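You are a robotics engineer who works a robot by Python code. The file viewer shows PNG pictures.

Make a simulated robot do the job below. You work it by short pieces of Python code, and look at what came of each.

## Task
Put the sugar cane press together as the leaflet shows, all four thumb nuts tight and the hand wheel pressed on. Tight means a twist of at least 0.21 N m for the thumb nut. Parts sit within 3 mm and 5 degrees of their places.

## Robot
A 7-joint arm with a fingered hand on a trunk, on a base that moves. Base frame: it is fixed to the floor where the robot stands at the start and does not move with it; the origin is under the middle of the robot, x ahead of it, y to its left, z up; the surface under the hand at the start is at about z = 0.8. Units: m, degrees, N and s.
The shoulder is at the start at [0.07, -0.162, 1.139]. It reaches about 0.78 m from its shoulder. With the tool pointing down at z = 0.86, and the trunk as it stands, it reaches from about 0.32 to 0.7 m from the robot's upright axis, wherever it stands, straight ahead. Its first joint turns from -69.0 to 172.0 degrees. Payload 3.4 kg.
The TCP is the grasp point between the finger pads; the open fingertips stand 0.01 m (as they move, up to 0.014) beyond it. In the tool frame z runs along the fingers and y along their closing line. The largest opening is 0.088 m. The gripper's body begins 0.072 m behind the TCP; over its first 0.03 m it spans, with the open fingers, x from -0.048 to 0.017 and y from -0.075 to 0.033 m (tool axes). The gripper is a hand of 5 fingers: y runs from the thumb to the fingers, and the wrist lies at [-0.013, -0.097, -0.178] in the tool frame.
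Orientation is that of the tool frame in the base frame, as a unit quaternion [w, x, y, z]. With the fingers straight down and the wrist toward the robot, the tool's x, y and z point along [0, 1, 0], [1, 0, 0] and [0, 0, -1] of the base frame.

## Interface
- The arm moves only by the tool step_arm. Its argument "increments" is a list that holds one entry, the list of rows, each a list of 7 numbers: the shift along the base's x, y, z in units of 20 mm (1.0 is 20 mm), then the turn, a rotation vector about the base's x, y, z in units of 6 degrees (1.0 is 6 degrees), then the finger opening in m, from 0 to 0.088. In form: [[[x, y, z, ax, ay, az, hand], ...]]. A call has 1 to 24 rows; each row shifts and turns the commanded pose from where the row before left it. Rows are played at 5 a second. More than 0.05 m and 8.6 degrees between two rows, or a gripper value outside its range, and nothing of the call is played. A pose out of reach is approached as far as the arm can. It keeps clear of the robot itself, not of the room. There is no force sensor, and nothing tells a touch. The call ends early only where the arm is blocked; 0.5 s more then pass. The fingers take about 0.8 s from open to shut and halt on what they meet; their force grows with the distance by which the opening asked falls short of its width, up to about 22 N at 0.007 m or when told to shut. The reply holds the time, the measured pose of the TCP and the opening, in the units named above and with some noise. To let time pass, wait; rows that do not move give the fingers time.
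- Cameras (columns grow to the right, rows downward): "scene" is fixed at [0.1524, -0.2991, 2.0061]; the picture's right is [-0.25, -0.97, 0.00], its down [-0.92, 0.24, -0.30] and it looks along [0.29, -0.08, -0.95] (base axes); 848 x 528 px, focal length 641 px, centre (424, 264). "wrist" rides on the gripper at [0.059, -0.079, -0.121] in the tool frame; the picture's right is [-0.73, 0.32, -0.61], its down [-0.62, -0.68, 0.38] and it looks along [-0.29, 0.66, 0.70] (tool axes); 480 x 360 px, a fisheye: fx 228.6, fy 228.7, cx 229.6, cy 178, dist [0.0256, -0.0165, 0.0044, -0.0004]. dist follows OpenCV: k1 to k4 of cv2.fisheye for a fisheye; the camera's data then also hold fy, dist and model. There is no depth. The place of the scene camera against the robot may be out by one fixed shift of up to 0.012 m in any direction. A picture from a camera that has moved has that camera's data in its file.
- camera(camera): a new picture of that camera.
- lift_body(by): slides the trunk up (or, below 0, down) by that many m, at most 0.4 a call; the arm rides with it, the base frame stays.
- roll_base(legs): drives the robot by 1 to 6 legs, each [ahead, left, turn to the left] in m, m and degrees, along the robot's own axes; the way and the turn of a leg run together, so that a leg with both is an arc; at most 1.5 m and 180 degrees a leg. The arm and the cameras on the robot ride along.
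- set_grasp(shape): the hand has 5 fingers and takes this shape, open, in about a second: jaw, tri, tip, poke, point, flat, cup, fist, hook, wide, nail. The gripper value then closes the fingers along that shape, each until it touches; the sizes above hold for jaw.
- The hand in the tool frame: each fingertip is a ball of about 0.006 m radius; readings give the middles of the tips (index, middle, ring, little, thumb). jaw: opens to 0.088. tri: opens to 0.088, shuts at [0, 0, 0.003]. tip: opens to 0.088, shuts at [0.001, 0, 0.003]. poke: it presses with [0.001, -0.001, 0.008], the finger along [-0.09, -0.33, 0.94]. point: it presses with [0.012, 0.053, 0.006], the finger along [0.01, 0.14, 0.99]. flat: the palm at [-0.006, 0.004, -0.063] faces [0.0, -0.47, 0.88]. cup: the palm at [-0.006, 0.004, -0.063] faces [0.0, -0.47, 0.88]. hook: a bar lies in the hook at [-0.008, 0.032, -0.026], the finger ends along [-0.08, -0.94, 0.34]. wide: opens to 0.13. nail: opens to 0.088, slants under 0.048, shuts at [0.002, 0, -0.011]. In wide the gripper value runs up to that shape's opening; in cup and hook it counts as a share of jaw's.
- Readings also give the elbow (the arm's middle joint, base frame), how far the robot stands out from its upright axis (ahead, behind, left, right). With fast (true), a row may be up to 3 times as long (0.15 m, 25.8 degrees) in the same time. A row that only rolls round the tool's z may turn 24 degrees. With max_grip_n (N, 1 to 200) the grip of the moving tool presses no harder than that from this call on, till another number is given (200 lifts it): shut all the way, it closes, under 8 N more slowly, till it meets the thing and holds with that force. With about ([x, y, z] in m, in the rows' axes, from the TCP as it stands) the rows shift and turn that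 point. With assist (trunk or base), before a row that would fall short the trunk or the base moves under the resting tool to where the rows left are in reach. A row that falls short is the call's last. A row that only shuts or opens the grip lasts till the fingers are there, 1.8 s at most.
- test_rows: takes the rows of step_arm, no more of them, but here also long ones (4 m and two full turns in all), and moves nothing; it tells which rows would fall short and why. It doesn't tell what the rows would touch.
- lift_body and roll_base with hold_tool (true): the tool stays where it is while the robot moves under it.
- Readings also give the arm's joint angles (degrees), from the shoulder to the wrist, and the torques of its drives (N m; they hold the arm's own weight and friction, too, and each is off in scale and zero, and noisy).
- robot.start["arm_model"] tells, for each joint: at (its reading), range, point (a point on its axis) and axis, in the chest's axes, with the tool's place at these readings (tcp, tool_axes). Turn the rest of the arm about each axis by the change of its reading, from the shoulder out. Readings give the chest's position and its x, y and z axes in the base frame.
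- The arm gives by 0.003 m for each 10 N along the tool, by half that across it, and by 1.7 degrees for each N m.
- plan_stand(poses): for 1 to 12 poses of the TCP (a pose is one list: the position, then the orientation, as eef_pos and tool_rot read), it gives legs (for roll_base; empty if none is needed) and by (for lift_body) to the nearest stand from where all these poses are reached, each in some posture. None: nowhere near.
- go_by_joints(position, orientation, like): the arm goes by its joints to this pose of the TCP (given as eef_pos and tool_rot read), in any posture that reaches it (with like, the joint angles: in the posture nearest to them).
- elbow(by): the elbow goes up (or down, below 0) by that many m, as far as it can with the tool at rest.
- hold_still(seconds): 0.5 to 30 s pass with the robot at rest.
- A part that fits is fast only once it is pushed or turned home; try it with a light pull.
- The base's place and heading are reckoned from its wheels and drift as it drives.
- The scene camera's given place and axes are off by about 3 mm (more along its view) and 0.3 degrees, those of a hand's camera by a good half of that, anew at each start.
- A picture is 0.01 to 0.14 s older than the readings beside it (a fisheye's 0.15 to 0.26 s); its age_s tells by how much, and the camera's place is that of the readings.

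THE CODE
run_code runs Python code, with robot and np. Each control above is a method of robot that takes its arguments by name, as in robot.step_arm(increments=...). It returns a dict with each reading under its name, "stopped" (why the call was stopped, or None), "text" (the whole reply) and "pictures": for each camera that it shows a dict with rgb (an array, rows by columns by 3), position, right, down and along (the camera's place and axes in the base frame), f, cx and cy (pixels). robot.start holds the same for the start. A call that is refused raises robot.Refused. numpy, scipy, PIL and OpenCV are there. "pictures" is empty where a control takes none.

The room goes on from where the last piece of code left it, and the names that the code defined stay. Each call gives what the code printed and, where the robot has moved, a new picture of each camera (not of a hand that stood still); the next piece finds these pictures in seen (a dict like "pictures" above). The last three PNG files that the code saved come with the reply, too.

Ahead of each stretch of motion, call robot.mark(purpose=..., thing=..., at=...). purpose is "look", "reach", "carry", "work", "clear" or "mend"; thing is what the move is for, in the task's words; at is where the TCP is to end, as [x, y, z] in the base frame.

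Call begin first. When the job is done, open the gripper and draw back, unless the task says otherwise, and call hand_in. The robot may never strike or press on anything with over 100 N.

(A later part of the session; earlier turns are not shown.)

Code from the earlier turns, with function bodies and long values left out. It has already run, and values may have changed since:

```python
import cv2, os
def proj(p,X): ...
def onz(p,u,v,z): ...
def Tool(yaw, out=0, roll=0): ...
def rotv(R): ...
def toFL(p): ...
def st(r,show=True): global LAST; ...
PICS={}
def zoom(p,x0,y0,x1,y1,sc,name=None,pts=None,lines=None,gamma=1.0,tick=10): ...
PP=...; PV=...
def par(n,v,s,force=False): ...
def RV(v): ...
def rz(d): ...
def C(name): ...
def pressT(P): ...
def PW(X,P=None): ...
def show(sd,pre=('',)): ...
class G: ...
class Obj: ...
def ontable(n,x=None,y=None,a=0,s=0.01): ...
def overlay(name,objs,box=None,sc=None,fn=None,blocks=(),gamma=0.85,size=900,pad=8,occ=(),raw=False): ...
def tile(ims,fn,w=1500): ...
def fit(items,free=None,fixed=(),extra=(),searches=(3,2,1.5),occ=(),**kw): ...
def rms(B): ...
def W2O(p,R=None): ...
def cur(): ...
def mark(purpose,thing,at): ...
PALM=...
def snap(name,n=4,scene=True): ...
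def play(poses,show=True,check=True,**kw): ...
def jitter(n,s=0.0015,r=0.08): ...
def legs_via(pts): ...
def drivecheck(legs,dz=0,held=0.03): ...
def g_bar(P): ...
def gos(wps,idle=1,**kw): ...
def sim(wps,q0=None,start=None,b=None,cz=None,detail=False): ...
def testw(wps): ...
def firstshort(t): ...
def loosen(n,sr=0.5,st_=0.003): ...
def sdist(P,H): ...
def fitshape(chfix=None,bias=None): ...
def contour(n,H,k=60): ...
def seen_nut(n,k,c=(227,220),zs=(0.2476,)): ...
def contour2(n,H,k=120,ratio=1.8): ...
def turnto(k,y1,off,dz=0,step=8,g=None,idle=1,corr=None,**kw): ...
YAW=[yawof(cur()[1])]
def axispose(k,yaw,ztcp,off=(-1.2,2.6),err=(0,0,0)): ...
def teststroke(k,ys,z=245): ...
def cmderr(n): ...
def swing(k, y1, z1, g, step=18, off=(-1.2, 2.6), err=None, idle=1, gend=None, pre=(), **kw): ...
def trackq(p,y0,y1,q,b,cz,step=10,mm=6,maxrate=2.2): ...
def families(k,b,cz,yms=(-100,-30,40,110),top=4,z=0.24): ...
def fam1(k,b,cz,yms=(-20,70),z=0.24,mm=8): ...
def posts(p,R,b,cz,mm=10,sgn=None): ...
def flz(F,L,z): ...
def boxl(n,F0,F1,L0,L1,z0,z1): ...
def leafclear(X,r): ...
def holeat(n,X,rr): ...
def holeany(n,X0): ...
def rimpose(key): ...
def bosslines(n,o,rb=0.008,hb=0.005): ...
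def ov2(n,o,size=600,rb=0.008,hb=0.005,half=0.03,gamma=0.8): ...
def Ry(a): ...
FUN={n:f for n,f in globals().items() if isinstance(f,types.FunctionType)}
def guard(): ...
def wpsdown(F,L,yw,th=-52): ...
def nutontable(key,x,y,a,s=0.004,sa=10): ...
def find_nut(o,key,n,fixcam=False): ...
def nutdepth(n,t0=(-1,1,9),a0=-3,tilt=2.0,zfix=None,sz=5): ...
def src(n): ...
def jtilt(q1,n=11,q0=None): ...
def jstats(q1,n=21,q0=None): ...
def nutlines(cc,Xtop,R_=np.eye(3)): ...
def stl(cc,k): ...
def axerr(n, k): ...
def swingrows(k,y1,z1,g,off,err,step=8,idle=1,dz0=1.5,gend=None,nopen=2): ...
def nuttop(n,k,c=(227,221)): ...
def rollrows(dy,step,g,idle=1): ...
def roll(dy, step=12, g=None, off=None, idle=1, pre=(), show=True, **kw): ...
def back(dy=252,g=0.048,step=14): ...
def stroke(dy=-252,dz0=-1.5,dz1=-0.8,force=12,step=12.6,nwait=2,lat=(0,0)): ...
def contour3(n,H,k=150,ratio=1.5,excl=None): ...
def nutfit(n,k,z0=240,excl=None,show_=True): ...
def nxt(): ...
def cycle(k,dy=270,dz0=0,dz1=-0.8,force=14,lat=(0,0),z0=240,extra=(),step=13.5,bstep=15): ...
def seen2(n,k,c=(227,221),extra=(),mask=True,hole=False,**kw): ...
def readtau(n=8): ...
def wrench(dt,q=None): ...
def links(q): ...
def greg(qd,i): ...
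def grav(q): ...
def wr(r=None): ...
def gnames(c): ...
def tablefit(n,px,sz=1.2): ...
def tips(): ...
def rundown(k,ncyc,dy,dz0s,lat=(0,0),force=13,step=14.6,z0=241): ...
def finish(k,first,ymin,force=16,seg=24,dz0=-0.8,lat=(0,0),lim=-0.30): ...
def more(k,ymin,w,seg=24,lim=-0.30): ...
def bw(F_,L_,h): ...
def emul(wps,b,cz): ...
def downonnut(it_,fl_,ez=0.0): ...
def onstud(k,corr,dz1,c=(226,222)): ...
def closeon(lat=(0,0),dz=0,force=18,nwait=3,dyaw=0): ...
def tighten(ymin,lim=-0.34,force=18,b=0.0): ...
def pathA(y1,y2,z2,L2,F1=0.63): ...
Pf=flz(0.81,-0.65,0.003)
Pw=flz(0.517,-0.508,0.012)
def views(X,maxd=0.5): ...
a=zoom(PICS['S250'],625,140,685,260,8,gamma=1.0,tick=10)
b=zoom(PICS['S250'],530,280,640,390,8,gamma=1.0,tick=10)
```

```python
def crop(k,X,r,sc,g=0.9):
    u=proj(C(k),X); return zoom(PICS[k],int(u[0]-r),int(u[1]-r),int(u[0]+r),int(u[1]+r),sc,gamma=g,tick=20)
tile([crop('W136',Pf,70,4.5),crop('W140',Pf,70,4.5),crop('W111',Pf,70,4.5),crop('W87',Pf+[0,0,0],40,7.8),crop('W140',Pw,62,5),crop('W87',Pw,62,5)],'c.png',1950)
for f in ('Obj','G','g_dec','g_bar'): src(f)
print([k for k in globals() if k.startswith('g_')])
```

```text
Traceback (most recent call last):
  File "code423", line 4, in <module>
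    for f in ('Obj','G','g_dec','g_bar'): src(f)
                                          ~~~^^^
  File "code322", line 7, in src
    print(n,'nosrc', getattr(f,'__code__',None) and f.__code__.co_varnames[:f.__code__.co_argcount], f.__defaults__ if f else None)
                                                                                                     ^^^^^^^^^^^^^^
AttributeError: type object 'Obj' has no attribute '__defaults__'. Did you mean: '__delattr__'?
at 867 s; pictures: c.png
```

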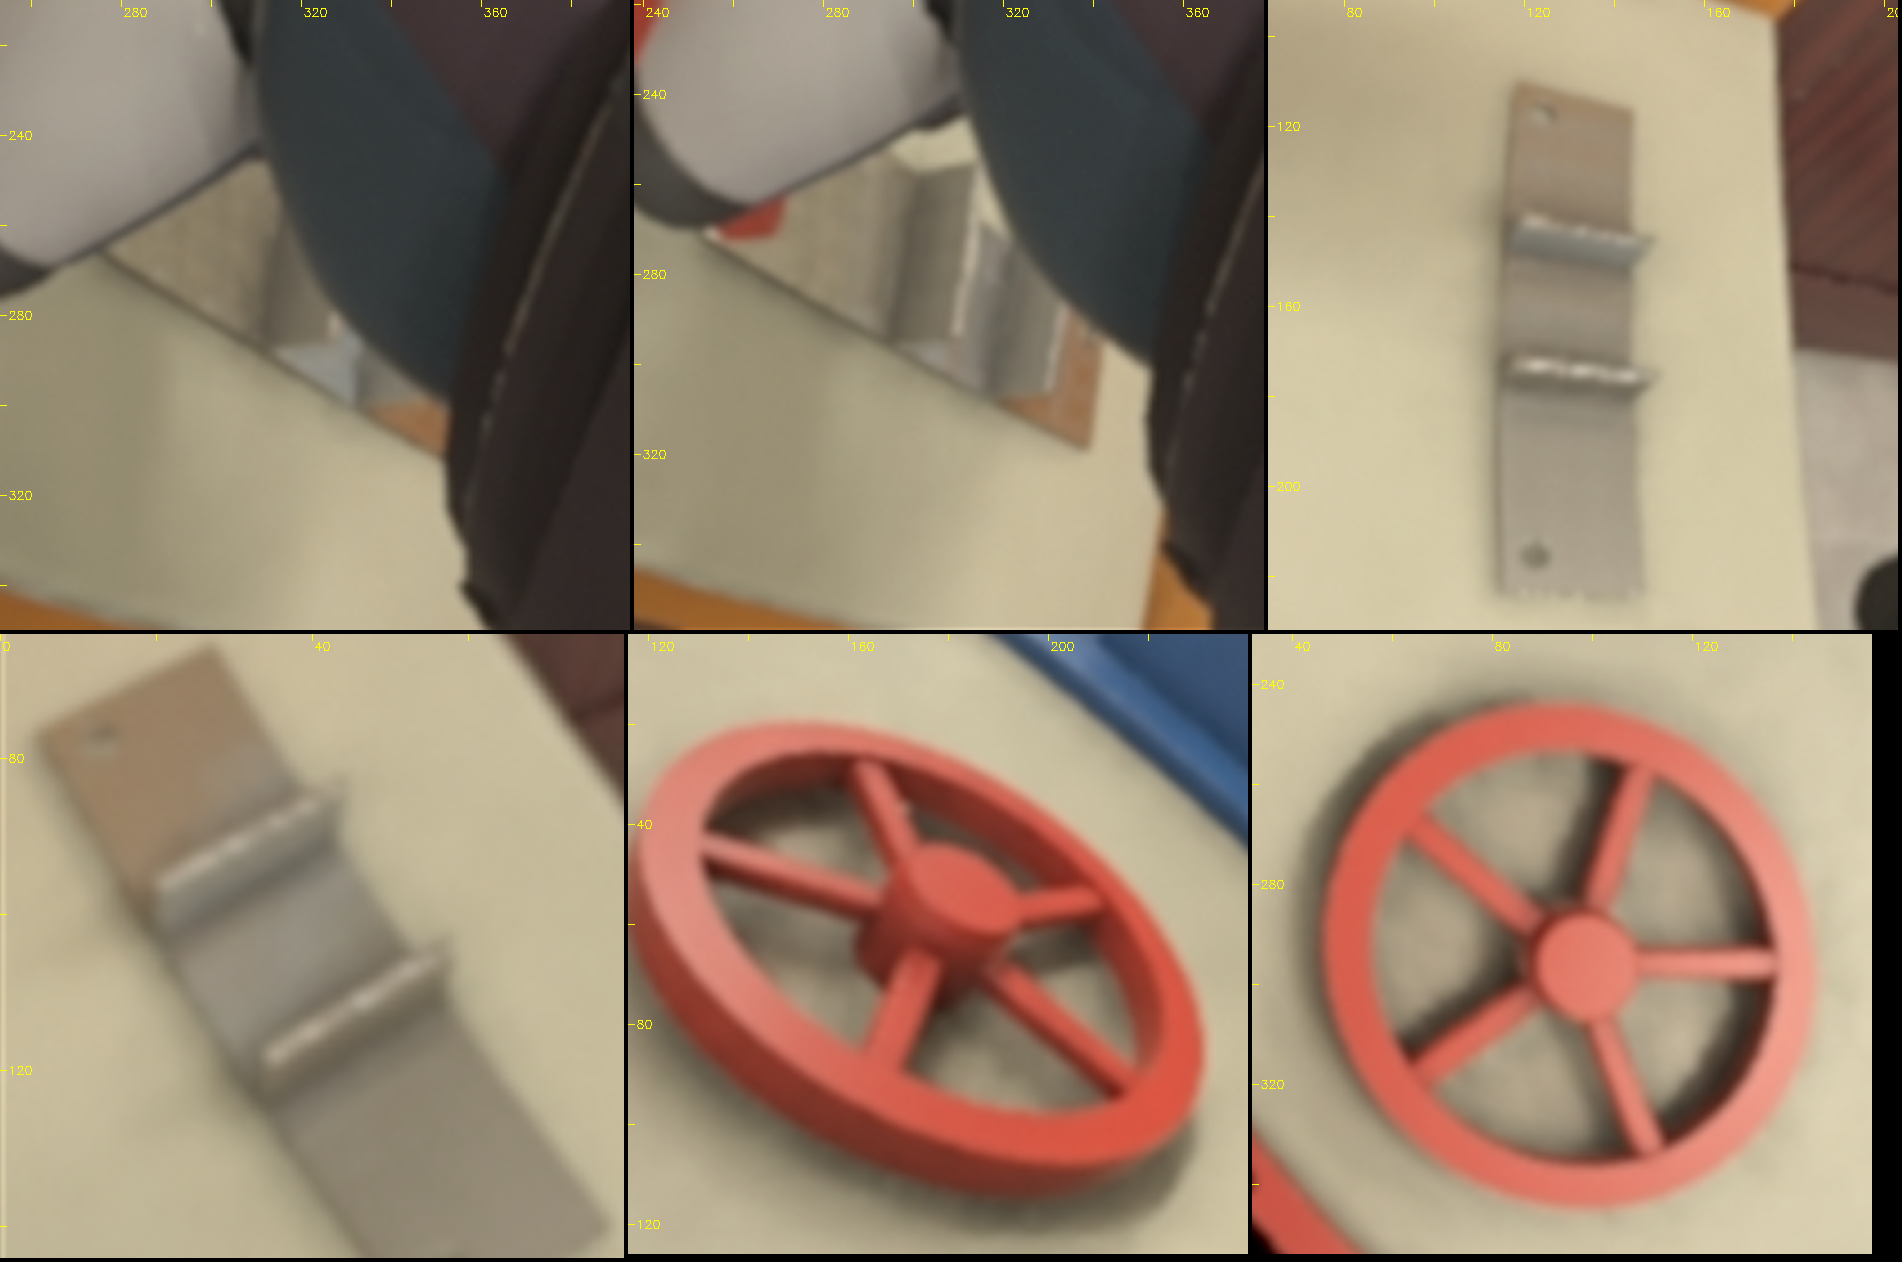

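```python
import glob
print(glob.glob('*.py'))
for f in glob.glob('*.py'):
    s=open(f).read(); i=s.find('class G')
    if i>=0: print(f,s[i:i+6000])
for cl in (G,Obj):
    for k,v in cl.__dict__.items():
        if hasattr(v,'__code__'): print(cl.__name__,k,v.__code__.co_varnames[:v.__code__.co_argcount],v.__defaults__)
g=g_bar(PV); print({k:(len(v) if hasattr(v,'__len__') else v) for k,v in g.__dict__.items()})
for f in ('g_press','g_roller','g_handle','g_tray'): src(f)
print([k for k in PV if k.startswith('bA_')])
```

```text
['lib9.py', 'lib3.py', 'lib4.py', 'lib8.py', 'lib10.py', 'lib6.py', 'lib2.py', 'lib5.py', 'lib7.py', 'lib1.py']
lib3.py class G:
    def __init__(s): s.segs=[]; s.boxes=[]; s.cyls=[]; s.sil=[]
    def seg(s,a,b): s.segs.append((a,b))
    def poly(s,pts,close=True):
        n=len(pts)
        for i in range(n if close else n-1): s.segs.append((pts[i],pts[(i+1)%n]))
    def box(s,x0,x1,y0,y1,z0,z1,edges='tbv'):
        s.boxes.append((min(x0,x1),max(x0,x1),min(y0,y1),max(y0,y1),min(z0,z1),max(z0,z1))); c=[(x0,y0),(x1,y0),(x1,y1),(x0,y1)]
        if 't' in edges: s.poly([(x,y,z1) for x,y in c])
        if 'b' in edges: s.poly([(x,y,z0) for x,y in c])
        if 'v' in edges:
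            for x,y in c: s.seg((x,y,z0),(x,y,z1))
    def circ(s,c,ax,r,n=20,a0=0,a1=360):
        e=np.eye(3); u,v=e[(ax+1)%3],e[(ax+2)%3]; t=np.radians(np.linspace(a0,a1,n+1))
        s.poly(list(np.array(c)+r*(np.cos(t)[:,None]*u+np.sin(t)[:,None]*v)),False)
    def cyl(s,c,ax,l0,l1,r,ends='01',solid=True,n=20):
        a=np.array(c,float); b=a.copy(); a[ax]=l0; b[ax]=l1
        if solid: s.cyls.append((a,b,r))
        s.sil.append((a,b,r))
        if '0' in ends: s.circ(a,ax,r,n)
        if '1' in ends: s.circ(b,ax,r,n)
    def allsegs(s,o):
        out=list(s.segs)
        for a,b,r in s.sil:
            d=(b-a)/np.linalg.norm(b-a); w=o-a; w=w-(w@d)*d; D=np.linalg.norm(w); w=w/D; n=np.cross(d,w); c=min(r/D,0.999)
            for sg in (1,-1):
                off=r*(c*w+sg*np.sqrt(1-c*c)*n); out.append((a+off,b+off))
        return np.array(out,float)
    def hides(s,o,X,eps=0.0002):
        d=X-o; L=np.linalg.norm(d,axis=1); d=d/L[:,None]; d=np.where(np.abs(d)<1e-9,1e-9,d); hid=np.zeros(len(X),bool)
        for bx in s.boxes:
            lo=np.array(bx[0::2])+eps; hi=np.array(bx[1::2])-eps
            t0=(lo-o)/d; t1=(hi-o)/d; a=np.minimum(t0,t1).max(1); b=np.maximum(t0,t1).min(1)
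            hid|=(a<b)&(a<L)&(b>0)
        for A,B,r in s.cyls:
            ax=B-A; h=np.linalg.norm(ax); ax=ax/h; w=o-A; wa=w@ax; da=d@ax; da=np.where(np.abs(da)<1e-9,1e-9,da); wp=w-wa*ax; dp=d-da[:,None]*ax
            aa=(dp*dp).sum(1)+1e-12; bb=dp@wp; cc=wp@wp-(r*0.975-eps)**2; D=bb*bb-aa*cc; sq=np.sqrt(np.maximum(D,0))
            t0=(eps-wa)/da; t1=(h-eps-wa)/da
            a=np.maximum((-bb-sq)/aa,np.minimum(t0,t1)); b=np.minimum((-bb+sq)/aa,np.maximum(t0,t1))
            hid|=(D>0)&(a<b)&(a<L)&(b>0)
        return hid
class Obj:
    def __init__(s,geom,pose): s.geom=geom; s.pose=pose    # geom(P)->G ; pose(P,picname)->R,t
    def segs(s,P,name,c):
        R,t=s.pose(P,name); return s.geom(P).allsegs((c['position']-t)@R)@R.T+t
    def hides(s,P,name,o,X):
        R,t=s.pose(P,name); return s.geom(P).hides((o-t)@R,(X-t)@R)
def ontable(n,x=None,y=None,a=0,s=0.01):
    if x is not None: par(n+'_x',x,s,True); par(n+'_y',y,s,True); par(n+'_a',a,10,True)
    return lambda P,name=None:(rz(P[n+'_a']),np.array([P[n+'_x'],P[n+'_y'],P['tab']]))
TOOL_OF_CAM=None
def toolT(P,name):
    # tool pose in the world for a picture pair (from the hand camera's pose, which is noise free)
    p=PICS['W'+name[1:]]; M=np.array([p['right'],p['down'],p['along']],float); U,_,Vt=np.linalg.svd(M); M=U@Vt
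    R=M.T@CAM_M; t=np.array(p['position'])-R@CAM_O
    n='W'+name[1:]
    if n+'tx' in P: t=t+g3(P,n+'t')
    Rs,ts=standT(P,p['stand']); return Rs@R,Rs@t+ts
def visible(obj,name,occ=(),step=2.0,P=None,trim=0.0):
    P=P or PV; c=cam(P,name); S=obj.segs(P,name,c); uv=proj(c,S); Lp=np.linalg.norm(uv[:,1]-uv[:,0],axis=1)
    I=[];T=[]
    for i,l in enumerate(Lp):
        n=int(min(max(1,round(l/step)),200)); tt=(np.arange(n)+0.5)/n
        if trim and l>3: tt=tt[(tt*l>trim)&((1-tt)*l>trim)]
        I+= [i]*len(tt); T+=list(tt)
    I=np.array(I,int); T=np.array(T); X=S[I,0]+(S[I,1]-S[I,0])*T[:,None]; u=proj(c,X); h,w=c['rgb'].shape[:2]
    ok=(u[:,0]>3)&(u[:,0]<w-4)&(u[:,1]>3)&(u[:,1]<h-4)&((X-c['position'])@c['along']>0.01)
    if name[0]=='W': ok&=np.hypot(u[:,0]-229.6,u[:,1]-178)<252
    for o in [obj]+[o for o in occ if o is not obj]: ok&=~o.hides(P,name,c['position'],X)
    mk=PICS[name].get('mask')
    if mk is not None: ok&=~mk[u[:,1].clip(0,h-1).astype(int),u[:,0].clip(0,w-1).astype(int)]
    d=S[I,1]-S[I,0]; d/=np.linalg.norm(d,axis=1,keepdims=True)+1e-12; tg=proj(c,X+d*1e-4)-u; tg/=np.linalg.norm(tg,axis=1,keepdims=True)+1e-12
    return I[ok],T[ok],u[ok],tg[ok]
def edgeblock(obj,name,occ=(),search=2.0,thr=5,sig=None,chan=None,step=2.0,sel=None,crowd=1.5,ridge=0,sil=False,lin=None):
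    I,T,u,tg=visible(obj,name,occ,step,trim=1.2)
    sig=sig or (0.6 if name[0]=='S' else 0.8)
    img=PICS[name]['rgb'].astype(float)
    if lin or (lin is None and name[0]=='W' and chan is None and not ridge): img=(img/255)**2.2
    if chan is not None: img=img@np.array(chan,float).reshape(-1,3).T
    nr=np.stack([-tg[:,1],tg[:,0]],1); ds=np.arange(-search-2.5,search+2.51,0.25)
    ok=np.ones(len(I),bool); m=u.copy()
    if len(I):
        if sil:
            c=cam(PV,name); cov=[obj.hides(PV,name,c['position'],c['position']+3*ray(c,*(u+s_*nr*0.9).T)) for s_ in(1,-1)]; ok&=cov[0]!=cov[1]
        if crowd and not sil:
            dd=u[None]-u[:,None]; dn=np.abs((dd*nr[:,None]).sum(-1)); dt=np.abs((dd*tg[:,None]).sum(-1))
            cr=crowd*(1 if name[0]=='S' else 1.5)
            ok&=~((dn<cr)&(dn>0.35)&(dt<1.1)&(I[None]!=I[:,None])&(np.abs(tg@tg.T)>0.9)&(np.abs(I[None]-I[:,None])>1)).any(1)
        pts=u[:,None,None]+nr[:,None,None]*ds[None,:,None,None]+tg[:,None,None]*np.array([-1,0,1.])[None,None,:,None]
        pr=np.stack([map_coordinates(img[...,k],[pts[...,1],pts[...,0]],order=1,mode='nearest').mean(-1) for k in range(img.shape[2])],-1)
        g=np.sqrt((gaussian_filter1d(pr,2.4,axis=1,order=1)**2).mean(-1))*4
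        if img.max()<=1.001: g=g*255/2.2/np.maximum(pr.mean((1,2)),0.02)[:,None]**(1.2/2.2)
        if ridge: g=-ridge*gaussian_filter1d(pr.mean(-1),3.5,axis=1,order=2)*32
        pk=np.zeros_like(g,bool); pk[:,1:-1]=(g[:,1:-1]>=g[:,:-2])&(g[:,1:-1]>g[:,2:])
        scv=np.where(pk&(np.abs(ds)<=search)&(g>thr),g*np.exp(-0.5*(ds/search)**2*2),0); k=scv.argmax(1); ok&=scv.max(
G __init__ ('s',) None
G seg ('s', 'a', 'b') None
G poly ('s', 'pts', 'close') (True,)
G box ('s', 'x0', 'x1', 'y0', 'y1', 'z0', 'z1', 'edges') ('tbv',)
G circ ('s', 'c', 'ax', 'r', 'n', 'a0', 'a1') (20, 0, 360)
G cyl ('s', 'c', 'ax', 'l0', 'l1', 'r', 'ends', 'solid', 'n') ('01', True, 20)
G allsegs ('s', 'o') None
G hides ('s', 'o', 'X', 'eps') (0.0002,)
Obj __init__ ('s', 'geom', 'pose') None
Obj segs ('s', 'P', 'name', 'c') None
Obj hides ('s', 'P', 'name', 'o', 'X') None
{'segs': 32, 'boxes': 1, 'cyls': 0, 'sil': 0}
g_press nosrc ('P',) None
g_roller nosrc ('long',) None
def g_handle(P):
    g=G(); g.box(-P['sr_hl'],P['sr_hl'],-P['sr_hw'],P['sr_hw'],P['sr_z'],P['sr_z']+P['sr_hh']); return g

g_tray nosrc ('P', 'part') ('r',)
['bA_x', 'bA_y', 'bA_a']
at 867 s; pictures: none, as the robot has not moved
```

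```python
cs=C('S250'); tz=PV['tab']
P4=[onz(cs,*u,tz+0.003) for u in [(641,154),(666.3,156),(667.7,244.5),(641.8,242.5)]]; print([toFL(x).round(4) for x in P4])
hh=[onz(cs,*u,tz+0.003) for u in [(646.8,159.7),(648,236.3)]]; print([toFL(x).round(4) for x in hh],np.linalg.norm(hh[0]-hh[1]))
for k,v,s in [('fp_l',0.098,0.003),('fp_w',0.026,0.002),('fp_h',0.003,0.001),('fp_hx',0.085,0.001),('fp_hy',0.013,0.002),('fp_r',0.0048,0.001),('fp_fx',0.027,0.003),('fp_ft',0.0015,0.0005),('fp_fh',0.022,0.004),('fp_fw',0.026,0.002)]: par(k,v,s,True)
def g_feed(P):
    g=G(); l,w,h=P['fp_l'],P['fp_w'],P['fp_h']; g.box(-l,l,-w,w,0,h)
    for s in(1,-1):
        g.circ((s*P['fp_hx'],P['fp_hy'],h),2,P['fp_r'],10); x=s*P['fp_fx']; g.box(x-P['fp_ft'],x+P['fp_ft'],-P['fp_fw'],P['fp_fw'],h,P['fp_fh'])
    return g
cen=np.mean(P4,0); dv=P4[0]+P4[1]-P4[2]-P4[3]; a0=np.degrees(np.arctan2(dv[1],dv[0])); print(cen,a0)
FP=Obj(g_feed,ontable('fp0',cen[0],cen[1],a0)); FUN['g_feed']=g_feed
FK=dict(thr=4,step=1.0,crowd=1.0)
for nm in ('W111','W87','W140'):
    if nm+'tx' not in PV: jitter(nm,0.003,0.2)
print([ (nm,PP[nm+'tx'],PP[nm+'rx']) for nm in ('W111','W87','W140')])
sd,B=fit([(FP,'S250',FK)],free=['fp0','fp_l','fp_w'],searches=(2,1.5,1)); show(sd,('fp',)); rms(B)
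tile([overlay(nm,[FP],pad=12,size=620) for nm in ('S250','W111','W87','W140')],'c.png',1900)
```

```text
[array([ 0.9072, -0.617 ,  0.8047]), array([ 0.9077, -0.6693,  0.8047]), array([ 0.7123, -0.669 ,  0.8047]), array([ 0.7115, -0.6178,  0.8047])]
[array([ 0.8952, -0.6289,  0.8047]), array([ 0.7259, -0.6301,  0.8047])] 0.16934247670035274
[ 0.5377 -0.8833  0.8047] -20.149648423448326
[('W111', (0.0, 0.0015), (0.0, 0.08)), ('W87', (0.0, 0.0015), (0.0, 0.08)), ('W140', (0.0, 0.0015), (0.0, 0.08))]
fp0_a=-20.39(0.24)  fp0_x=538.0(0.2)  fp0_y=-883.4(0.3)  fp_l=98.4(0.6)  fp_w=26.0(0.5)
S250:276/0.37
at 867 s; pictures: c.png
```

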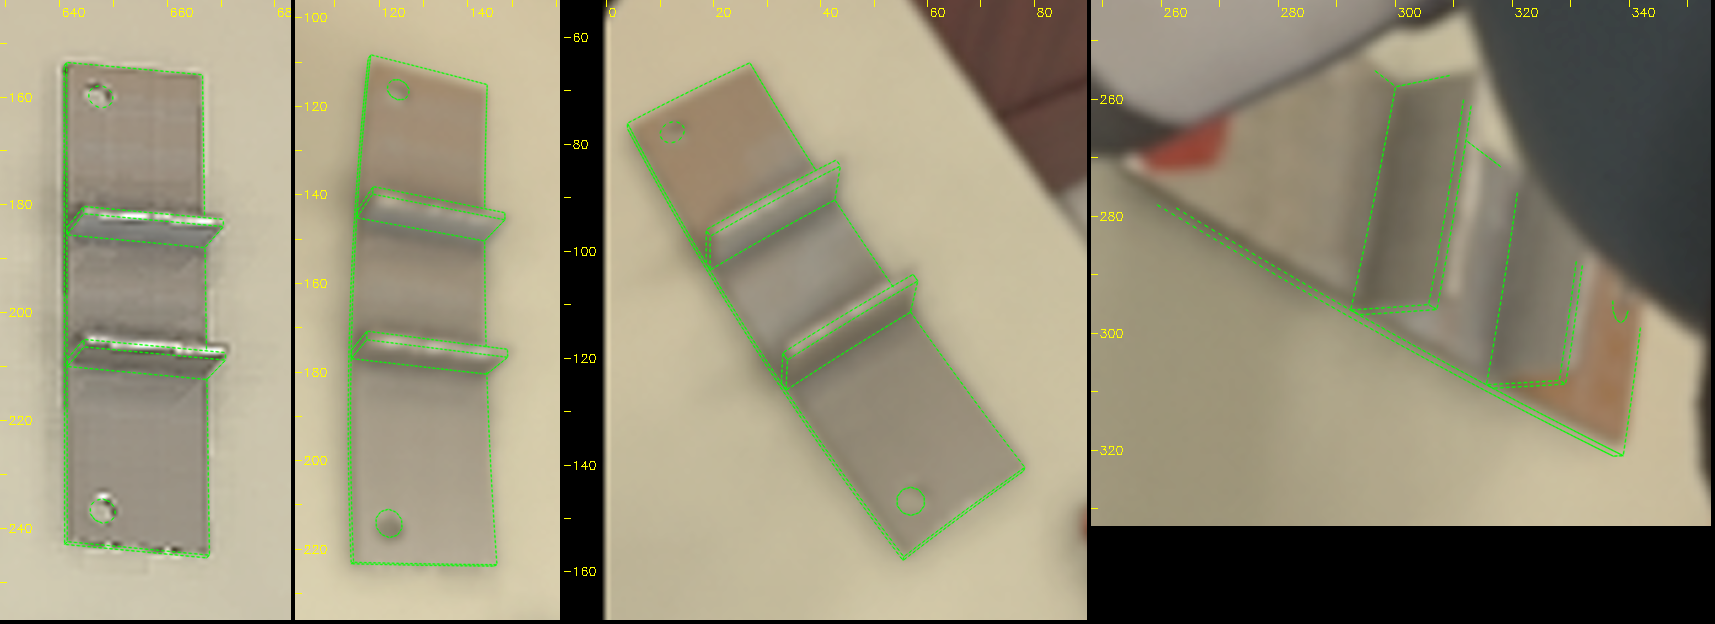

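```python
for nm in ('111','87','140'): loosen(nm,0.3,0.003)
cw=onz(cs,585.7,334,tz+0.028); print(toFL(cw))
for k,v,s in [('wh_R',0.080,0.003),('wh_r',0.066,0.003),('wh_z0',0.006,0.004),('wh_z1',0.020,0.004),('wh_hr',0.016,0.002),('wh_hh',0.028,0.004),('wh_sr',0.004,0.001),('wh_sz',0.014,0.004)]: par(k,v,s,True)
def g_wheel(P):
    g=G(); z0,z1=P['wh_z0'],P['wh_z1']
    g.circ((0,0,z1),2,P['wh_R'],48); g.circ((0,0,z1),2,P['wh_r'],48); g.circ((0,0,z0),2,P['wh_R'],48); g.circ((0,0,z0),2,P['wh_r'],48)
    n=36; rm=(P['wh_R']+P['wh_r'])/2; hw=(P['wh_R']-P['wh_r'])/2
    for i in range(n*2):
        a=np.pi*i/n; g.cyls.append((np.array([rm*np.cos(a),rm*np.sin(a),z0]),np.array([rm*np.cos(a),rm*np.sin(a),z1]),hw))
    g.cyl((0,0,0),2,0,P['wh_hh'],P['wh_hr'])
    for i in range(5):
        e=np.array([np.cos(np.radians(72*i)),np.sin(np.radians(72*i)),0]); a=e*(P['wh_hr']+0.001)+[0,0,P['wh_sz']]; b=e*(P['wh_r']-0.001)+[0,0,P['wh_sz']]
        g.cyls.append((a,b,P['wh_sr'])); g.sil.append((a,b,P['wh_sr']))
    return g
FUN['g_wheel']=g_wheel
sp_=onz(cs,584.2,302,tz+0.016)-onz(cs,584,334,tz+0.016); aw=np.degrees(np.arctan2(sp_[1],sp_[0])); print(aw)
WH=Obj(g_wheel,ontable('wh0',cw[0],cw[1],aw))
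Sw=[k for k in ('S195','S216','S217','S147') if k in PICS][0]
WKR=dict(thr=5,step=1.5,crowd=1.0)
its=[(FP,'S250',FK),(FP,'W111',FK),(FP,'W87',FK),(FP,'W140',FK),(WH,Sw,WKR),(WH,'W87',WKR),(WH,'W140',WKR),(WH,'W232',WKR),(WH,'W220',WKR)]
sd,B=fit(its,free=['fp','wh','W111t','W111r','W87t','W87r','W140t','W140r','W232t','W220t'],searches=(4,3,2,1.5,1.2)); show(sd,('fp','wh','W140t','W87t','W232t')); rms(B)
tile([overlay(nm,[WH],pad=8,size=620) for nm in (Sw,'W87','W140','W232')]+[overlay(nm,[FP],pad=8,size=620) for nm in ('W111','W140')],'c.png',1900)
```

```text
[ 0.5104 -0.5048  0.8297]
-19.28219715712529
W140tx=-2.7(0.7)  W140ty=-0.4(0.5)  W140tz=0.4(0.7)  W232tx=-2.7(0.6)  W232ty=-0.1(0.6)  W232tz=4.1(1.0)  W87tx=-0.4(1.2)  W87ty=3.4(1.3)  W87tz=3.5(0.6)  fp0_a=-19.93(0.17)  fp0_x=537.3(0.3)  fp0_y=-882.2(0.4)  fp_fh=25.7(0.8)  fp_ft=2.1(0.1)  fp_fw=25.6(0.2)  fp_fx=25.7(0.1)  fp_h=3.5(0.8)  fp_hx=84.4(0.4)  fp_hy=13.9(0.4)  fp_l=99.4(0.4)  fp_r=4.2(0.2)  fp_w=26.9(0.3)  wh0_a=-18.92(0.12)  wh0_x=304.9(0.1)  wh0_y=-650.2(0.2)  wh_R=79.9(0.1)  wh_hh=29.0(0.7)  wh_hr=16.1(0.1)  wh_r=65.9(0.1)  wh_sr=3.8(0.1)  wh_sz=17.9(0.7)  wh_z0=7.1(0.7)  wh_z1=21.3(0.7)
S250:293/0.29 W111:383/0.41 W87:267/0.29 W140:212/0.40 S195:403/0.21 W87:383/0.18 W140:399/0.23 W232:274/0.28 W220:198/0.30
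at 867 s; pictures: c.png
```

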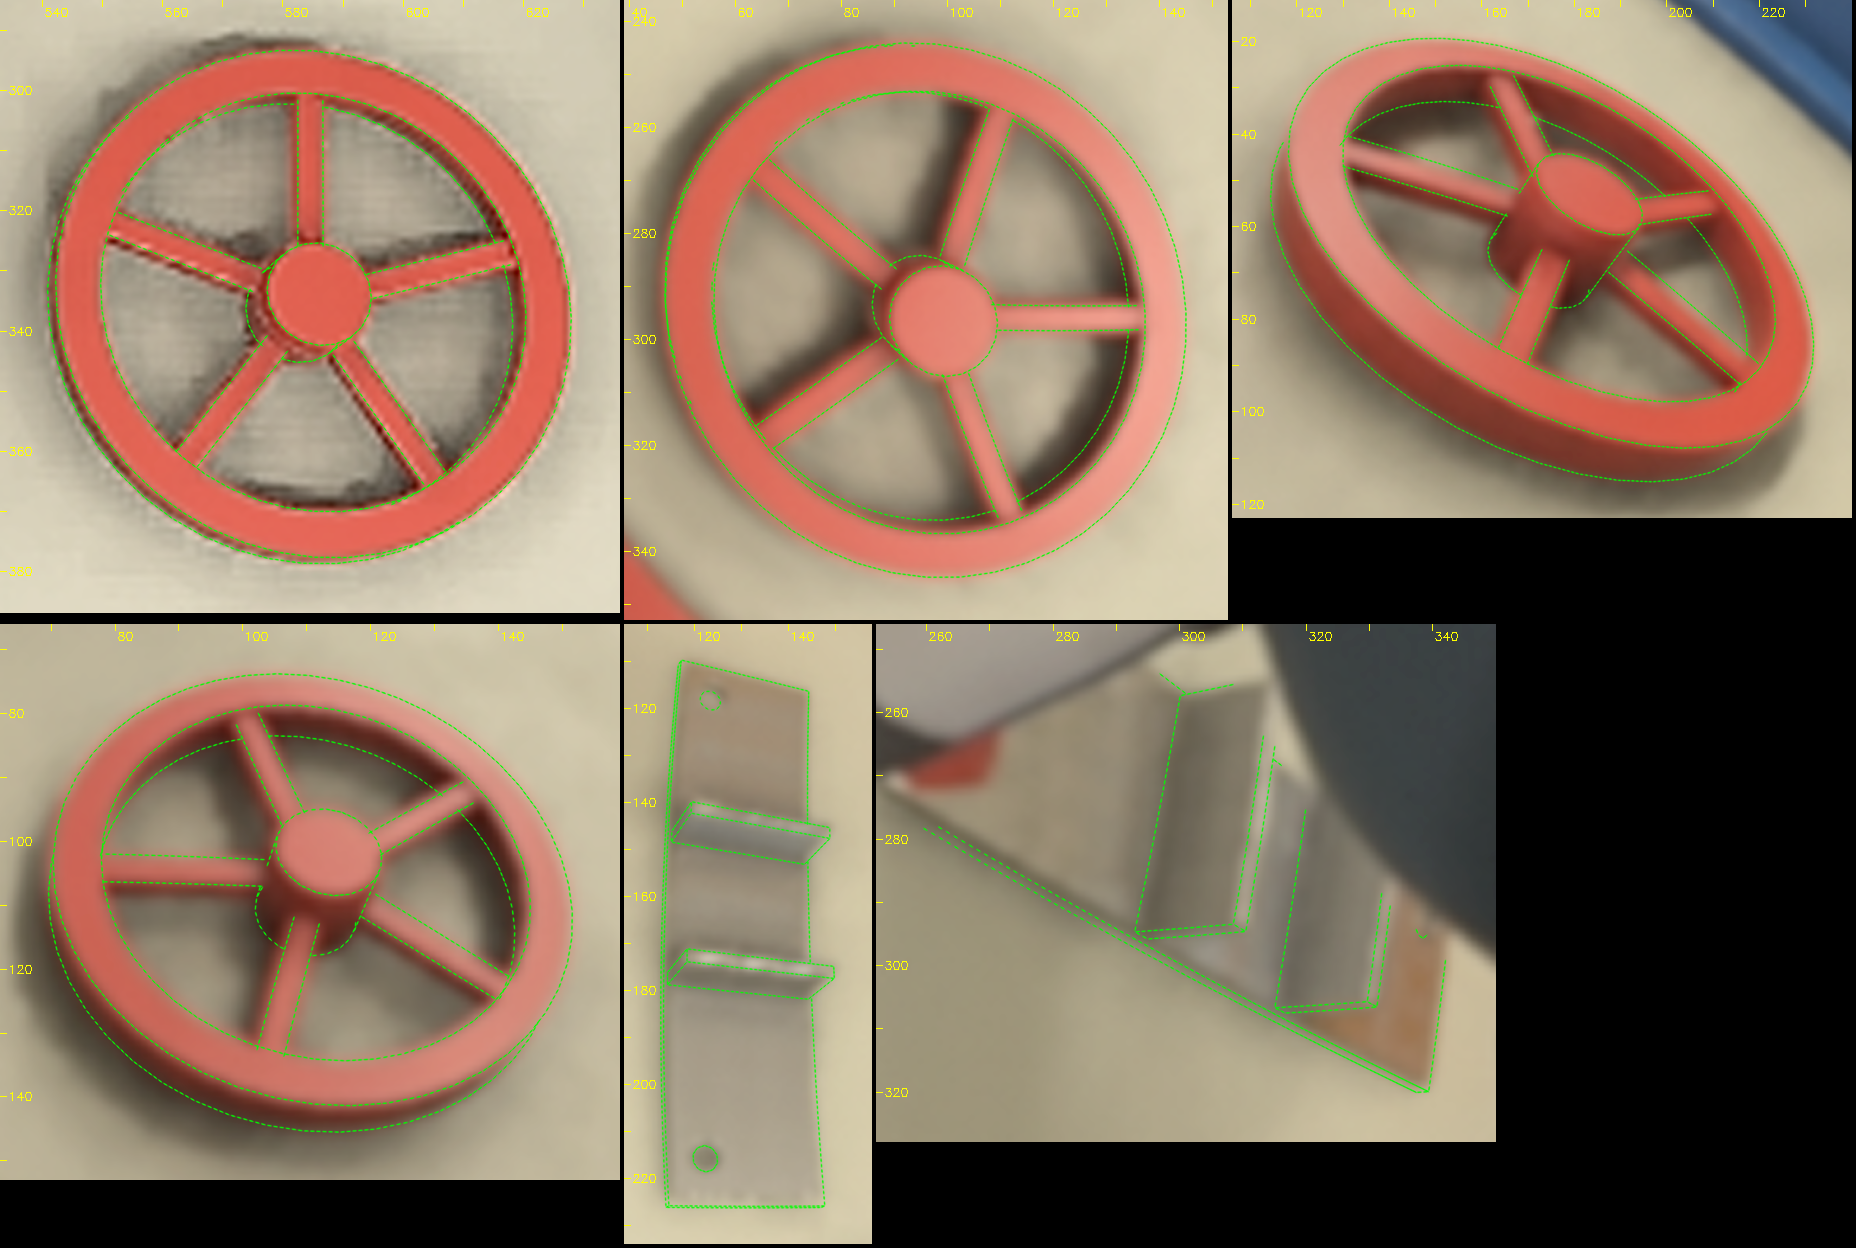

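```python
def gripF(tau,sg=1,yg=0.0,zg=0.016):
    s,c=np.sin(np.radians(tau)),np.cos(np.radians(tau)); y=np.array([sg,0,0.]); z=np.array([0,s,-c]); return np.array([0,yg,zg]),np.c_[np.cross(y,z),y,z]
def feedpick(tau,sg=1,**k):
    t,R=gripF(tau,sg,**k); Ro,to_=FP.pose(PV); return Ro@t+to_,Ro@R
def feedplace(tau,sg=1,dz=0.0,**k):
    t,R=gripF(tau,sg,**k); Rp_,tp_=pressT(PV); Ro=Rp_@rz(-90); to_=PW([-0.0705-PV['fp_hy'],0,0.1157+dz]); return Ro@t+to_,Ro@R
def best(p,R,b,cz,mm=8):
    ps_=[x for x in posts(p,R,b,cz,mm=mm)]
    if not ps_: return None
    return max(ps_,key=lambda x:min(x[1],x[2]*0.6))
def legok(F_,L_): return min(np.hypot(F_-0.343,L_-0.32),np.hypot(F_-0.342,L_+0.66),np.hypot(F_-0.24,L_-0.44))>0.30
import time; t0=time.time()
for tau in (25,40):
  for nm,fn,Ls in (('pick',feedpick,(-0.3,-0.4,-0.5,-0.6,-0.75,-0.9)),('place',feedplace,(0.2,0.1,0,-0.1,-0.25,-0.4))):
    p_,R_=fn(tau); res=[]
    for F_ in (-0.2,-0.1,0.0,0.1,0.16):
        for L_ in Ls:
            if not legok(F_,L_): continue
            for h in (-50,-25,0,25,50):
                for cz in (1.15,1.3):
                    x=best(p_,R_,bw(F_,L_,h),cz)
                    if x: res.append((min(x[1],x[2]*0.6),F_,L_,h,cz,x[:3]))
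    res.sort(key=lambda r:-r[0]); print(tau,nm,len(res),round(time.time()-t0))
    for r_ in res[:10]: print('   ',r_)
```

```text
25 pick 17 0
    (46.8, 0.1, -0.9, 25, 1.15, ([73, 41, -96, 52, 54, -33, 91], 47, 78))
    (46.8, 0.1, -0.9, 50, 1.15, ([64, 78, -96, 71, 46, -29, 108], 51, 78))
    (46.8, 0.16, -0.4, 0, 1.15, ([53, 72, -77, 66, 115, -25, 2], 48, 78))
    (46.8, 0.16, -0.4, 25, 1.15, ([-9, 99, -64, 68, 59, 30, 94], 47, 78))
    (46.8, 0.16, -0.9, 50, 1.3, ([21, 59, -54, 59, 15, -26, 122], 49, 78))
    (40, 0.1, -0.4, 25, 1.15, ([40, 86, -95, 43, 13, 34, 130], 40, 78))
    (40, 0.16, -0.4, -25, 1.15, ([72, 32, -95, 43, 122, -32, -7], 40, 78))
    (40, 0.16, -0.9, 50, 1.15, ([41, 83, -71, 89, 32, -40, 121], 40, 78))
    (39, 0.16, -0.9, 25, 1.15, ([76, 47, -104, 75, 39, -42, 114], 39, 78))
    (36, 0.16, -0.3, 0, 1.15, ([43, 67, -55, 39, 128, -45, -28], 36, 78))
25 place 41 2
    (21, -0.2, 0.2, 0, 1.15, ([-37, 122, -2, 100, -117, 60, -18], 21, 35))
    (21.0, -0.2, 0.2, 25, 1.15, ([4, 124, -69, 103, -121, 41, -9], 22, 35))
    (21.0, -0.2, 0.2, 25, 1.3, ([-41, 106, -41, 89, -137, 37, 17], 25, 35))
    (21.0, -0.2, 0.2, 50, 1.15, ([-35, 114, -106, 94, -57, -22, -34], 31, 35))
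    (21.0, -0.2, 0.2, 50, 1.3, ([-3, 95, -117, 79, 2, -17, -97], 30, 35))
    (21.0, -0.2, 0.1, 25, 1.15, ([-1, 123, -50, 113, -118, 59, -3], 22, 35))
    (21.0, -0.2, 0.1, 50, 1.3, ([-27, 103, -79, 95, 33, -28, -128], 39, 35))
    (21.0, -0.2, 0, 50, 1.3, ([-38, 108, -54, 103, 50, -40, -140], 28, 35))
    (21, -0.2, -0.1, 50, 1.3, ([-43, 108, -30, 104, 62, -57, -151], 21, 35))
    (21.0, -0.1, 0.2, 25, 1.3, ([-35, 108, -58, 110, 19, -47, -134], 31, 35))
40 pick 9 2
    (36.0, 0.1, -0.9, 25, 1.15, ([74, 44, -108, 55, 41, -14, 119], 39, 60))
    (36.0, 0.1, -0.9, 50, 1.15, ([27, 79, -58, 70, 28, -16, 127], 44, 60))
    (36.0, 0.16, -0.4, 0, 1.15, ([31, 64, -40, 53, 127, -40, -17], 37, 60))
    (36.0, 0.16, -0.9, 25, 1.15, ([66, 52, -94, 77, 22, -30, 129], 42, 60))
    (36.0, 0.16, -0.9, 50, 1.15, ([-14, 74, -10, 89, 19, -30, 126], 46, 60))
    (36.0, 0.16, -0.9, 50, 1.3, ([6, 50, -23, 55, 1, -12, 122], 49, 60))
    (35, 0.16, -0.9, 0, 1.15, ([68, 12, -92, 48, 42, -25, 99], 35, 60))
    (33, 0.16, -0.4, 25, 1.15, ([2, 91, -76, 54, -126, -48, -72], 33, 60))
    (31, 0.16, -0.9, 25, 1.3, ([34, 15, 0, 33, 37, -18, 27], 31, 60))
40 place 32 3
    (38.4, -0.2, 0.2, 50, 1.3, ([-15, 90, -107, 83, 1, -36, -84], 40, 64))
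    (34, -0.2, 0.2, 50, 1.15, ([-26, 112, -109, 101, -23, -35, -60], 34, 64))
    (33, -0.2, 0.1, 50, 1.3, ([-7, 98, -95, 99, 19, -48, -111], 33, 64))
    (30, -0.2, 0.2, 25, 1.3, ([-28, 99, -51, 93, 19, -50, -140], 30, 64))
    (24, -0.1, 0.2, 50, 1.15, ([-22, 109, -120, 118, -24, -57, -63], 24, 64))
    (24, -0.1, 0.2, 50, 1.3, ([-36, 88, -92, 101, -4, -57, -77], 24, 64))
    (22, -0.2, 0.2, -50, 1.3, ([65, 2, -96, 44, 18, -58, 149], 22, 64))
    (22, -0.2, 0.2, 25, 1.15, ([-4, 125, -72, 110, 28, -42, -146], 22, 64))
    (22, -0.2, 0.1, 50, 1.15, ([-26, 124, -93, 116, 4, -36, -91], 22, 64))
    (22, -0.2, 0, 50, 1.3, ([-34, 102, -55, 107, 34, -59, -121], 22, 64))
at 867 s; pictures: none, as the robot has not moved
```

```python
def search(p_,R_,Fs,Ls,hs,czs,top=8,filt=None,extra=None):
    res=[]
    for F_ in Fs:
        for L_ in Ls:
            if not legok(F_,L_) or (F_>0.17 and L_>-0.99): continue
            for h in hs:
                for cz in czs:
                    for x in posts(p_,R_,bw(F_,L_,h),cz,mm=10):
                        if filt and not filt(x[0]): continue
                        res.append((round(min(x[1],x[2])),F_,L_,h,cz,x[:3]))
    res.sort(key=lambda r:-r[0]); got=set()
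    for r_ in res:
        if r_[1:4] in got: continue
        got.add(r_[1:4]); print('   ',r_)
        if len(got)>=top: break
FUN['search']=search
print('A place, j7>0 family')
search(*feedplace(30),(-0.3,-0.2,-0.1,0.0),(0.45,0.35,0.25,0.15),(-90,-70,-50,-30,-10,10),(1.15,1.3,1.42),filt=lambda q:q[6]>40)
print('B pick')
search(*feedpick(25,-1),(0.15,0.3,0.38,0.46),(-0.4,-0.9,-1.0,-1.08),(30,50,70,90,110,130),(1.1,1.2,1.3))
print('B place')
search(*feedplace(25,-1),(-0.2,-0.1,0.0,0.1),(-0.1,-0.25,-0.4,-0.55),(0,25,50,75),(1.15,1.3,1.4))
```

```text
A place, j7>0 family
    (45, -0.2, 0.45, 10, 1.15, ([20, 101, -70, 50, 88, -27, 106], 46, 45))
    (42, -0.1, 0.45, -30, 1.3, ([62, 55, -91, 54, 36, -39, 126], 42, 45))
    (42, -0.1, 0.45, -10, 1.3, ([7, 77, -36, 63, 33, -37, 130], 42, 45))
    (39, -0.1, 0.35, -30, 1.42, ([26, 22, -4, 48, -16, -41, 101], 39, 45))
    (37, -0.2, 0.35, -30, 1.3, ([71, 34, -105, 39, 45, -43, 132], 37, 45))
    (36, -0.1, 0.35, -10, 1.42, ([3, 51, -19, 61, 4, -44, 133], 36, 45))
    (33, -0.2, 0.45, -10, 1.15, ([93, 74, -114, 50, 63, -44, 107], 33, 45))
    (33, -0.2, 0.35, 10, 1.15, ([44, 107, -77, 81, 53, -48, 136], 33, 45))
B pick
    (47, 0.46, -1.0, 70, 1.2, ([35, 86, -78, 97, -34, 33, 42], 47, 84))
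    (43, 0.46, -1.0, 90, 1.2, ([23, 102, -97, 97, 28, 37, -13], 43, 84))
    (42, 0.46, -1.0, 50, 1.3, ([56, 49, -103, 68, -33, 38, 35], 42, 84))
    (42, 0.46, -1.08, 70, 1.2, ([64, 74, -102, 81, -32, 39, 45], 42, 84))
    (42, 0.46, -1.08, 90, 1.2, ([18, 95, -79, 84, 10, 38, 10], 42, 84))
    (35, 0.46, -1.08, 50, 1.2, ([71, 46, -105, 69, -40, 45, 52], 35, 84))
    (34, 0.46, -1.0, 30, 1.2, ([73, 32, -106, 73, -47, 46, 56], 34, 84))
    (33, 0.38, -1.0, 70, 1.2, ([65, 85, -111, 78, -19, 48, 26], 33, 84))
B place
    (45, -0.2, -0.1, 0, 1.3, ([65, 60, -94, 86, 99, -22, -66], 52, 45))
    (45, -0.2, -0.1, 25, 1.4, ([27, 77, -82, 77, 32, 13, 6], 65, 45))
    (45, -0.2, -0.25, 0, 1.3, ([70, 39, -99, 80, 69, -24, -27], 48, 45))
    (45, -0.2, -0.25, 25, 1.3, ([61, 74, -95, 96, 50, -17, -4], 47, 45))
    (45, -0.2, -0.25, 50, 1.4, ([11, 84, -80, 83, 103, 22, -43], 58, 45))
    (45, -0.2, -0.4, 25, 1.3, ([65, 51, -92, 81, 49, -28, 1], 53, 45))
    (45, -0.2, -0.4, 50, 1.3, ([61, 84, -101, 94, 25, -18, 35], 45, 45))
    (45, -0.2, -0.4, 75, 1.4, ([8, 86, -92, 75, 116, 33, -28], 47, 45))
at 867 s; pictures: none, as the robot has not moved
```

```python
print('A place wound-back')
search(*feedplace(25),(-0.25,-0.2,-0.15,-0.1,-0.05),(0.25,0.18,0.1,0.02,-0.06),(15,25,35,45,55,65),(1.15,1.22,1.3,1.38),filt=lambda q:q[5]>10 and q[4]<0,top=14)
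print('A pick wound-back')
search(*feedpick(25),(0.08,0.12,0.16),(-0.3,-0.36,-0.42,-0.46),(10,25,40,55,70),(1.05,1.12,1.2),filt=lambda q:q[6]<0 and q[4]<0,top=12)
print('A pick unwound')
search(*feedpick(25),(0.08,0.12,0.16),(-0.3,-0.36,-0.42,-0.46),(-10,0,10,25,40,55),(1.05,1.12,1.2),filt=lambda q:q[4]>0,top=8)
```

```text
A place wound-back
    (35, -0.25, 0.25, 15, 1.22, ([-27, 105, -27, 78, -119, 45, -25], 36, 35))
    (35, -0.25, 0.25, 25, 1.22, ([-23, 111, -57, 77, -112, 26, -13], 36, 35))
    (35, -0.25, 0.25, 35, 1.22, ([-21, 109, -80, 74, -111, 11, -1], 38, 35))
    (35, -0.25, 0.18, 25, 1.22, ([-13, 110, -51, 88, -120, 44, -10], 37, 35))
    (35, -0.25, 0.18, 35, 1.22, ([5, 111, -81, 86, -119, 34, -6], 35, 35))
    (35, -0.25, 0.18, 45, 1.22, ([-9, 110, -96, 83, -125, 13, 19], 36, 35))
    (35, -0.25, 0.1, 45, 1.3, ([-26, 102, -67, 84, -125, 30, 20], 39, 35))
    (35, -0.25, 0.1, 55, 1.22, ([-3, 112, -104, 90, -125, 16, 26], 35, 35))
    (35, -0.25, 0.02, 55, 1.3, ([-17, 102, -78, 88, -120, 32, 24], 43, 35))
    (35, -0.25, 0.02, 65, 1.22, ([-14, 111, -103, 93, -125, 12, 39], 36, 35))
    (35, -0.25, -0.06, 65, 1.3, ([-11, 102, -85, 89, -111, 32, 24], 45, 35))
    (35, -0.2, 0.25, 15, 1.22, ([-13, 110, -48, 92, -128, 43, -10], 36, 35))
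    (35, -0.2, -0.06, 65, 1.3, ([-28, 105, -74, 102, -127, 32, 47], 36, 35))
    (34, -0.25, 0.02, 45, 1.3, ([-20, 102, -56, 90, -122, 47, 14], 34, 35))
A pick wound-back
    (41, 0.08, -0.46, 40, 1.12, ([3, 97, -89, 49, -121, -39, -67], 41, 78))
    (40, 0.16, -0.36, 25, 1.12, ([-18, 103, -66, 63, -118, -41, -82], 40, 78))
    (40, 0.16, -0.42, 25, 1.12, ([-14, 107, -61, 76, -113, -29, -90], 40, 78))
    (35, 0.12, -0.42, 40, 1.05, ([11, 111, -103, 63, -116, -45, -73], 35, 78))
    (33, 0.12, -0.36, 25, 1.05, ([-29, 109, -60, 54, -122, -48, -66], 33, 78))
    (33, 0.16, -0.42, 40, 1.12, ([17, 106, -113, 70, -102, -45, -91], 33, 78))
    (32, 0.08, -0.42, 40, 1.05, ([13, 103, -102, 45, -127, -48, -58], 32, 78))
    (32, 0.12, -0.42, 25, 1.05, ([-22, 114, -56, 70, -124, -35, -70], 32, 78))
    (29, 0.08, -0.46, 25, 1.05, ([-37, 114, -38, 62, -131, -32, -59], 29, 78))
    (29, 0.16, -0.3, 25, 1.05, ([5, 105, -88, 50, -134, -52, -66], 29, 78))
    (27, 0.16, -0.36, 10, 1.05, ([-34, 117, -32, 72, -137, -31, -66], 27, 78))
    (26, 0.16, -0.42, 10, 1.05, ([-32, 118, -26, 83, -137, -19, -67], 26, 78))
A pick unwound
    (55, 0.16, -0.42, 0, 1.2, ([40, 64, -61, 61, 107, -25, 1], 55, 78))
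    (53, 0.16, -0.42, 10, 1.12, ([-8, 82, -11, 77, 104, -28, 13], 53, 78))
    (52, 0.16, -0.42, -10, 1.12, ([71, 59, -91, 68, 104, -28, 16], 52, 78))
    (48, 0.12, -0.42, 25, 1.12, ([-9, 99, -53, 63, 33, 26, 118], 48, 78))
    (47, 0.12, -0.42, 0, 1.12, ([67, 66, -86, 58, 117, -30, 2], 47, 78))
    (47, 0.12, -0.42, 10, 1.12, ([27, 76, -40, 62, 108, -34, 4], 47, 78))
    (46, 0.16, -0.36, -10, 1.12, ([67, 61, -84, 57, 118, -34, -5], 46, 78))
    (46, 0.16, -0.36, 0, 1.12, ([48, 74, -65, 63, 117, -34, -5], 46, 78))
at 867 s; pictures: none, as the robot has not moved
```

```python
p,R=cur(); tau=22
def up(w,dz,g=0.0): return (w[0]+[0,0,dz],w[1],g)
wp0=[(p+[0,0,0.03],Tool(84),0.075),(flz(0.50,-0.24,0.30),Tool(165),0.075),(flz(0.55,-0.22,0.32),Tool(250),0.075)]
Pk=feedpick(tau); Pl=feedplace(tau)
for sp1,cz1 in (((0.12,-0.42,30),1.12),((0.14,-0.39,25),1.14),((0.10,-0.44,40),1.12)):
  for sp2,cz2 in (((-0.22,0.0,55),1.3),((-0.2,0.1,45),1.28),((-0.2,-0.06,65),1.3),((-0.2,0.18,30),1.22)):
    b1=bw(*sp1); b2=bw(*sp2)
    mid=(flz(0.72,-0.66,0.10),RV(rotv(Pk[1]@Tool(340).T)*0.5)@Tool(300))
    w1=[mid,up(Pk,0.05),up(Pk,0),up(Pk,0.06)]
    w2=[(Pl[0]+pressT(PV)[0]@[-0.03,0,0.06],Pl[1]),up(Pl,0.025),up(Pl,0)]
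    e1=emul(w1,b1,cz1); e2=emul(w2,b2,cz2)
    print(sp1,sp2,(firstshort(testw(wp0+e1+e2)) or 'OK')[:110],[round(x) for x in sim(wp0+e1)[0]],[round(x) for x in sim(wp0+e1+e2)[0]],sim(wp0+e1+e2)[1]['m'])
```

```text
(0.12, -0.42, 30) (-0.22, 0.0, 55) OK [3, 110, -74, 69, -137, -28, -66] [92, 122, -136, 96, -136, 73, -10] 0
(0.12, -0.42, 30) (-0.2, 0.1, 45) OK [3, 110, -74, 69, -137, -28, -66] [97, 129, -130, 98, -144, 73, -24] 1
(0.12, -0.42, 30) (-0.2, -0.06, 65) OK [3, 110, -74, 69, -137, -28, -66] [87, 127, -136, 100, -133, 74, -1] 0
(0.12, -0.42, 30) (-0.2, 0.18, 30) OK [3, 110, -74, 69, -137, -28, -66] [67, 115, -107, 99, -133, 64, -26] 10
(0.14, -0.39, 25) (-0.22, 0.0, 55) OK [10, 107, -73, 70, -150, -25, -61] [92, 122, -136, 96, -136, 73, -10] 0
(0.14, -0.39, 25) (-0.2, 0.1, 45) OK [10, 107, -73, 70, -150, -25, -61] [94, 128, -130, 98, -143, 72, -22] 2
(0.14, -0.39, 25) (-0.2, -0.06, 65) OK [10, 107, -73, 70, -150, -25, -61] [87, 127, -136, 100, -133, 74, -1] 0
(0.14, -0.39, 25) (-0.2, 0.18, 30) OK [10, 107, -73, 70, -150, -25, -61] [61, 115, -105, 99, -131, 62, -23] 13
(0.1, -0.44, 40) (-0.22, 0.0, 55) OK [20, 110, -99, 62, -133, -34, -65] [92, 122, -136, 96, -136, 73, -10] 0
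(0.1, -0.44, 40) (-0.2, 0.1, 45) OK [20, 110, -99, 62, -133, -34, -65] [98, 130, -130, 98, -144, 74, -26] 0
(0.1, -0.44, 40) (-0.2, -0.06, 65) OK [20, 110, -99, 62, -133, -34, -65] [87, 127, -136, 100, -134, 74, -1] 0
(0.1, -0.44, 40) (-0.2, 0.18, 30) OK [20, 110, -99, 62, -133, -34, -65] [69, 116, -108, 99, -133, 65, -26] 9
at 867 s; pictures: scene, wrist
```

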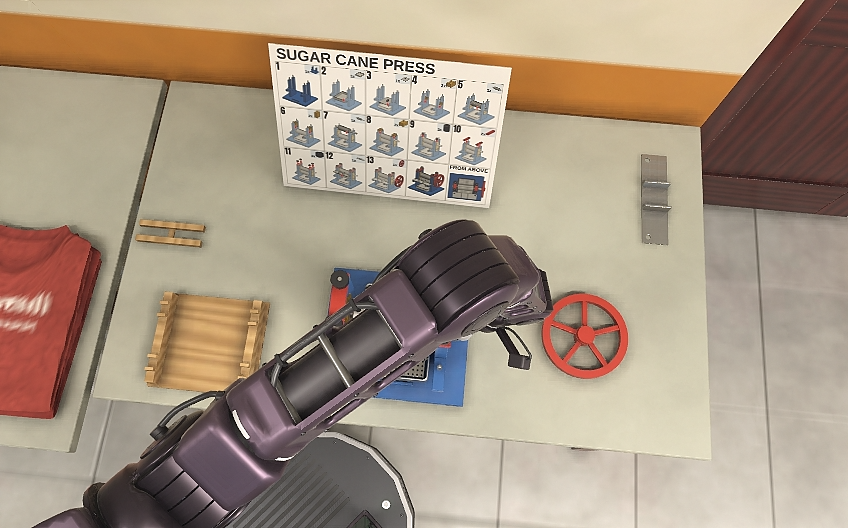

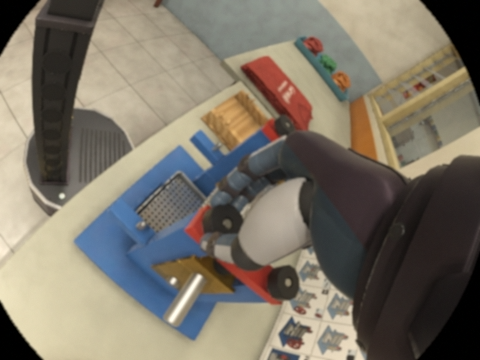

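```python
p,R=cur(); mark('clear','thumb nut',wp0[-1][0])
play([(*W2O(p,R),0.046)],show=False,check=False,max_grip_n=14); wr()
wp0=[(p+[0,0,0.03],Tool(84),0.05),(flz(0.50,-0.24,0.30),Tool(165),0.075),(flz(0.55,-0.22,0.32),Tool(250),0.075)]
gos(wp0,idle=0,v=0.03,w=8.3)
lg,Fm=legs_via([(0.12,-0.42,30)]); drivecheck(lg); drivecheck(lg,dz=-0.23)
```

```text
F [ 0.   0.3 -1. ] Mz -0.04 +- 0.08 res [ 0.06  0.37 -0.    0.32  0.01 -0.03 -0.01]
t 873.4 stop None pos [0.4329, -0.4049, 1.1226] q [0.003, 0.983, -0.182, -0.002] w 0.075 
  j [-8.2, 132.6, -62.3, 120.1, -95.4, 46.3, -23.7] tau [3.12, 11.24, 0.71, -2.09, -0.2, 0.35, -0.04] elb [0.3551, -0.2837, 1.5443] base [0.0653, 0.0175, 28.5] cz 1.3573
  rows 21 err mm [0.2 0.9 0.9] deg [-0.3   0.29  0.19]
legs [[-0.31, -0.347, 0.333]] max F 0.12
  press [71, 103, 149, 200, 242, 289, 294, 294] leaflet [306, 299, 300, 311, 319, 335, 360, 391] end [ 0.615 -0.674  1.126]
  press [-22, -3, 32, 64, 64, 64, 64, 64] leaflet [190, 183, 189, 197, 211, 237, 273, 315] end [ 0.615 -0.674  0.896]
at 873 s; pictures: scene, wrist
```

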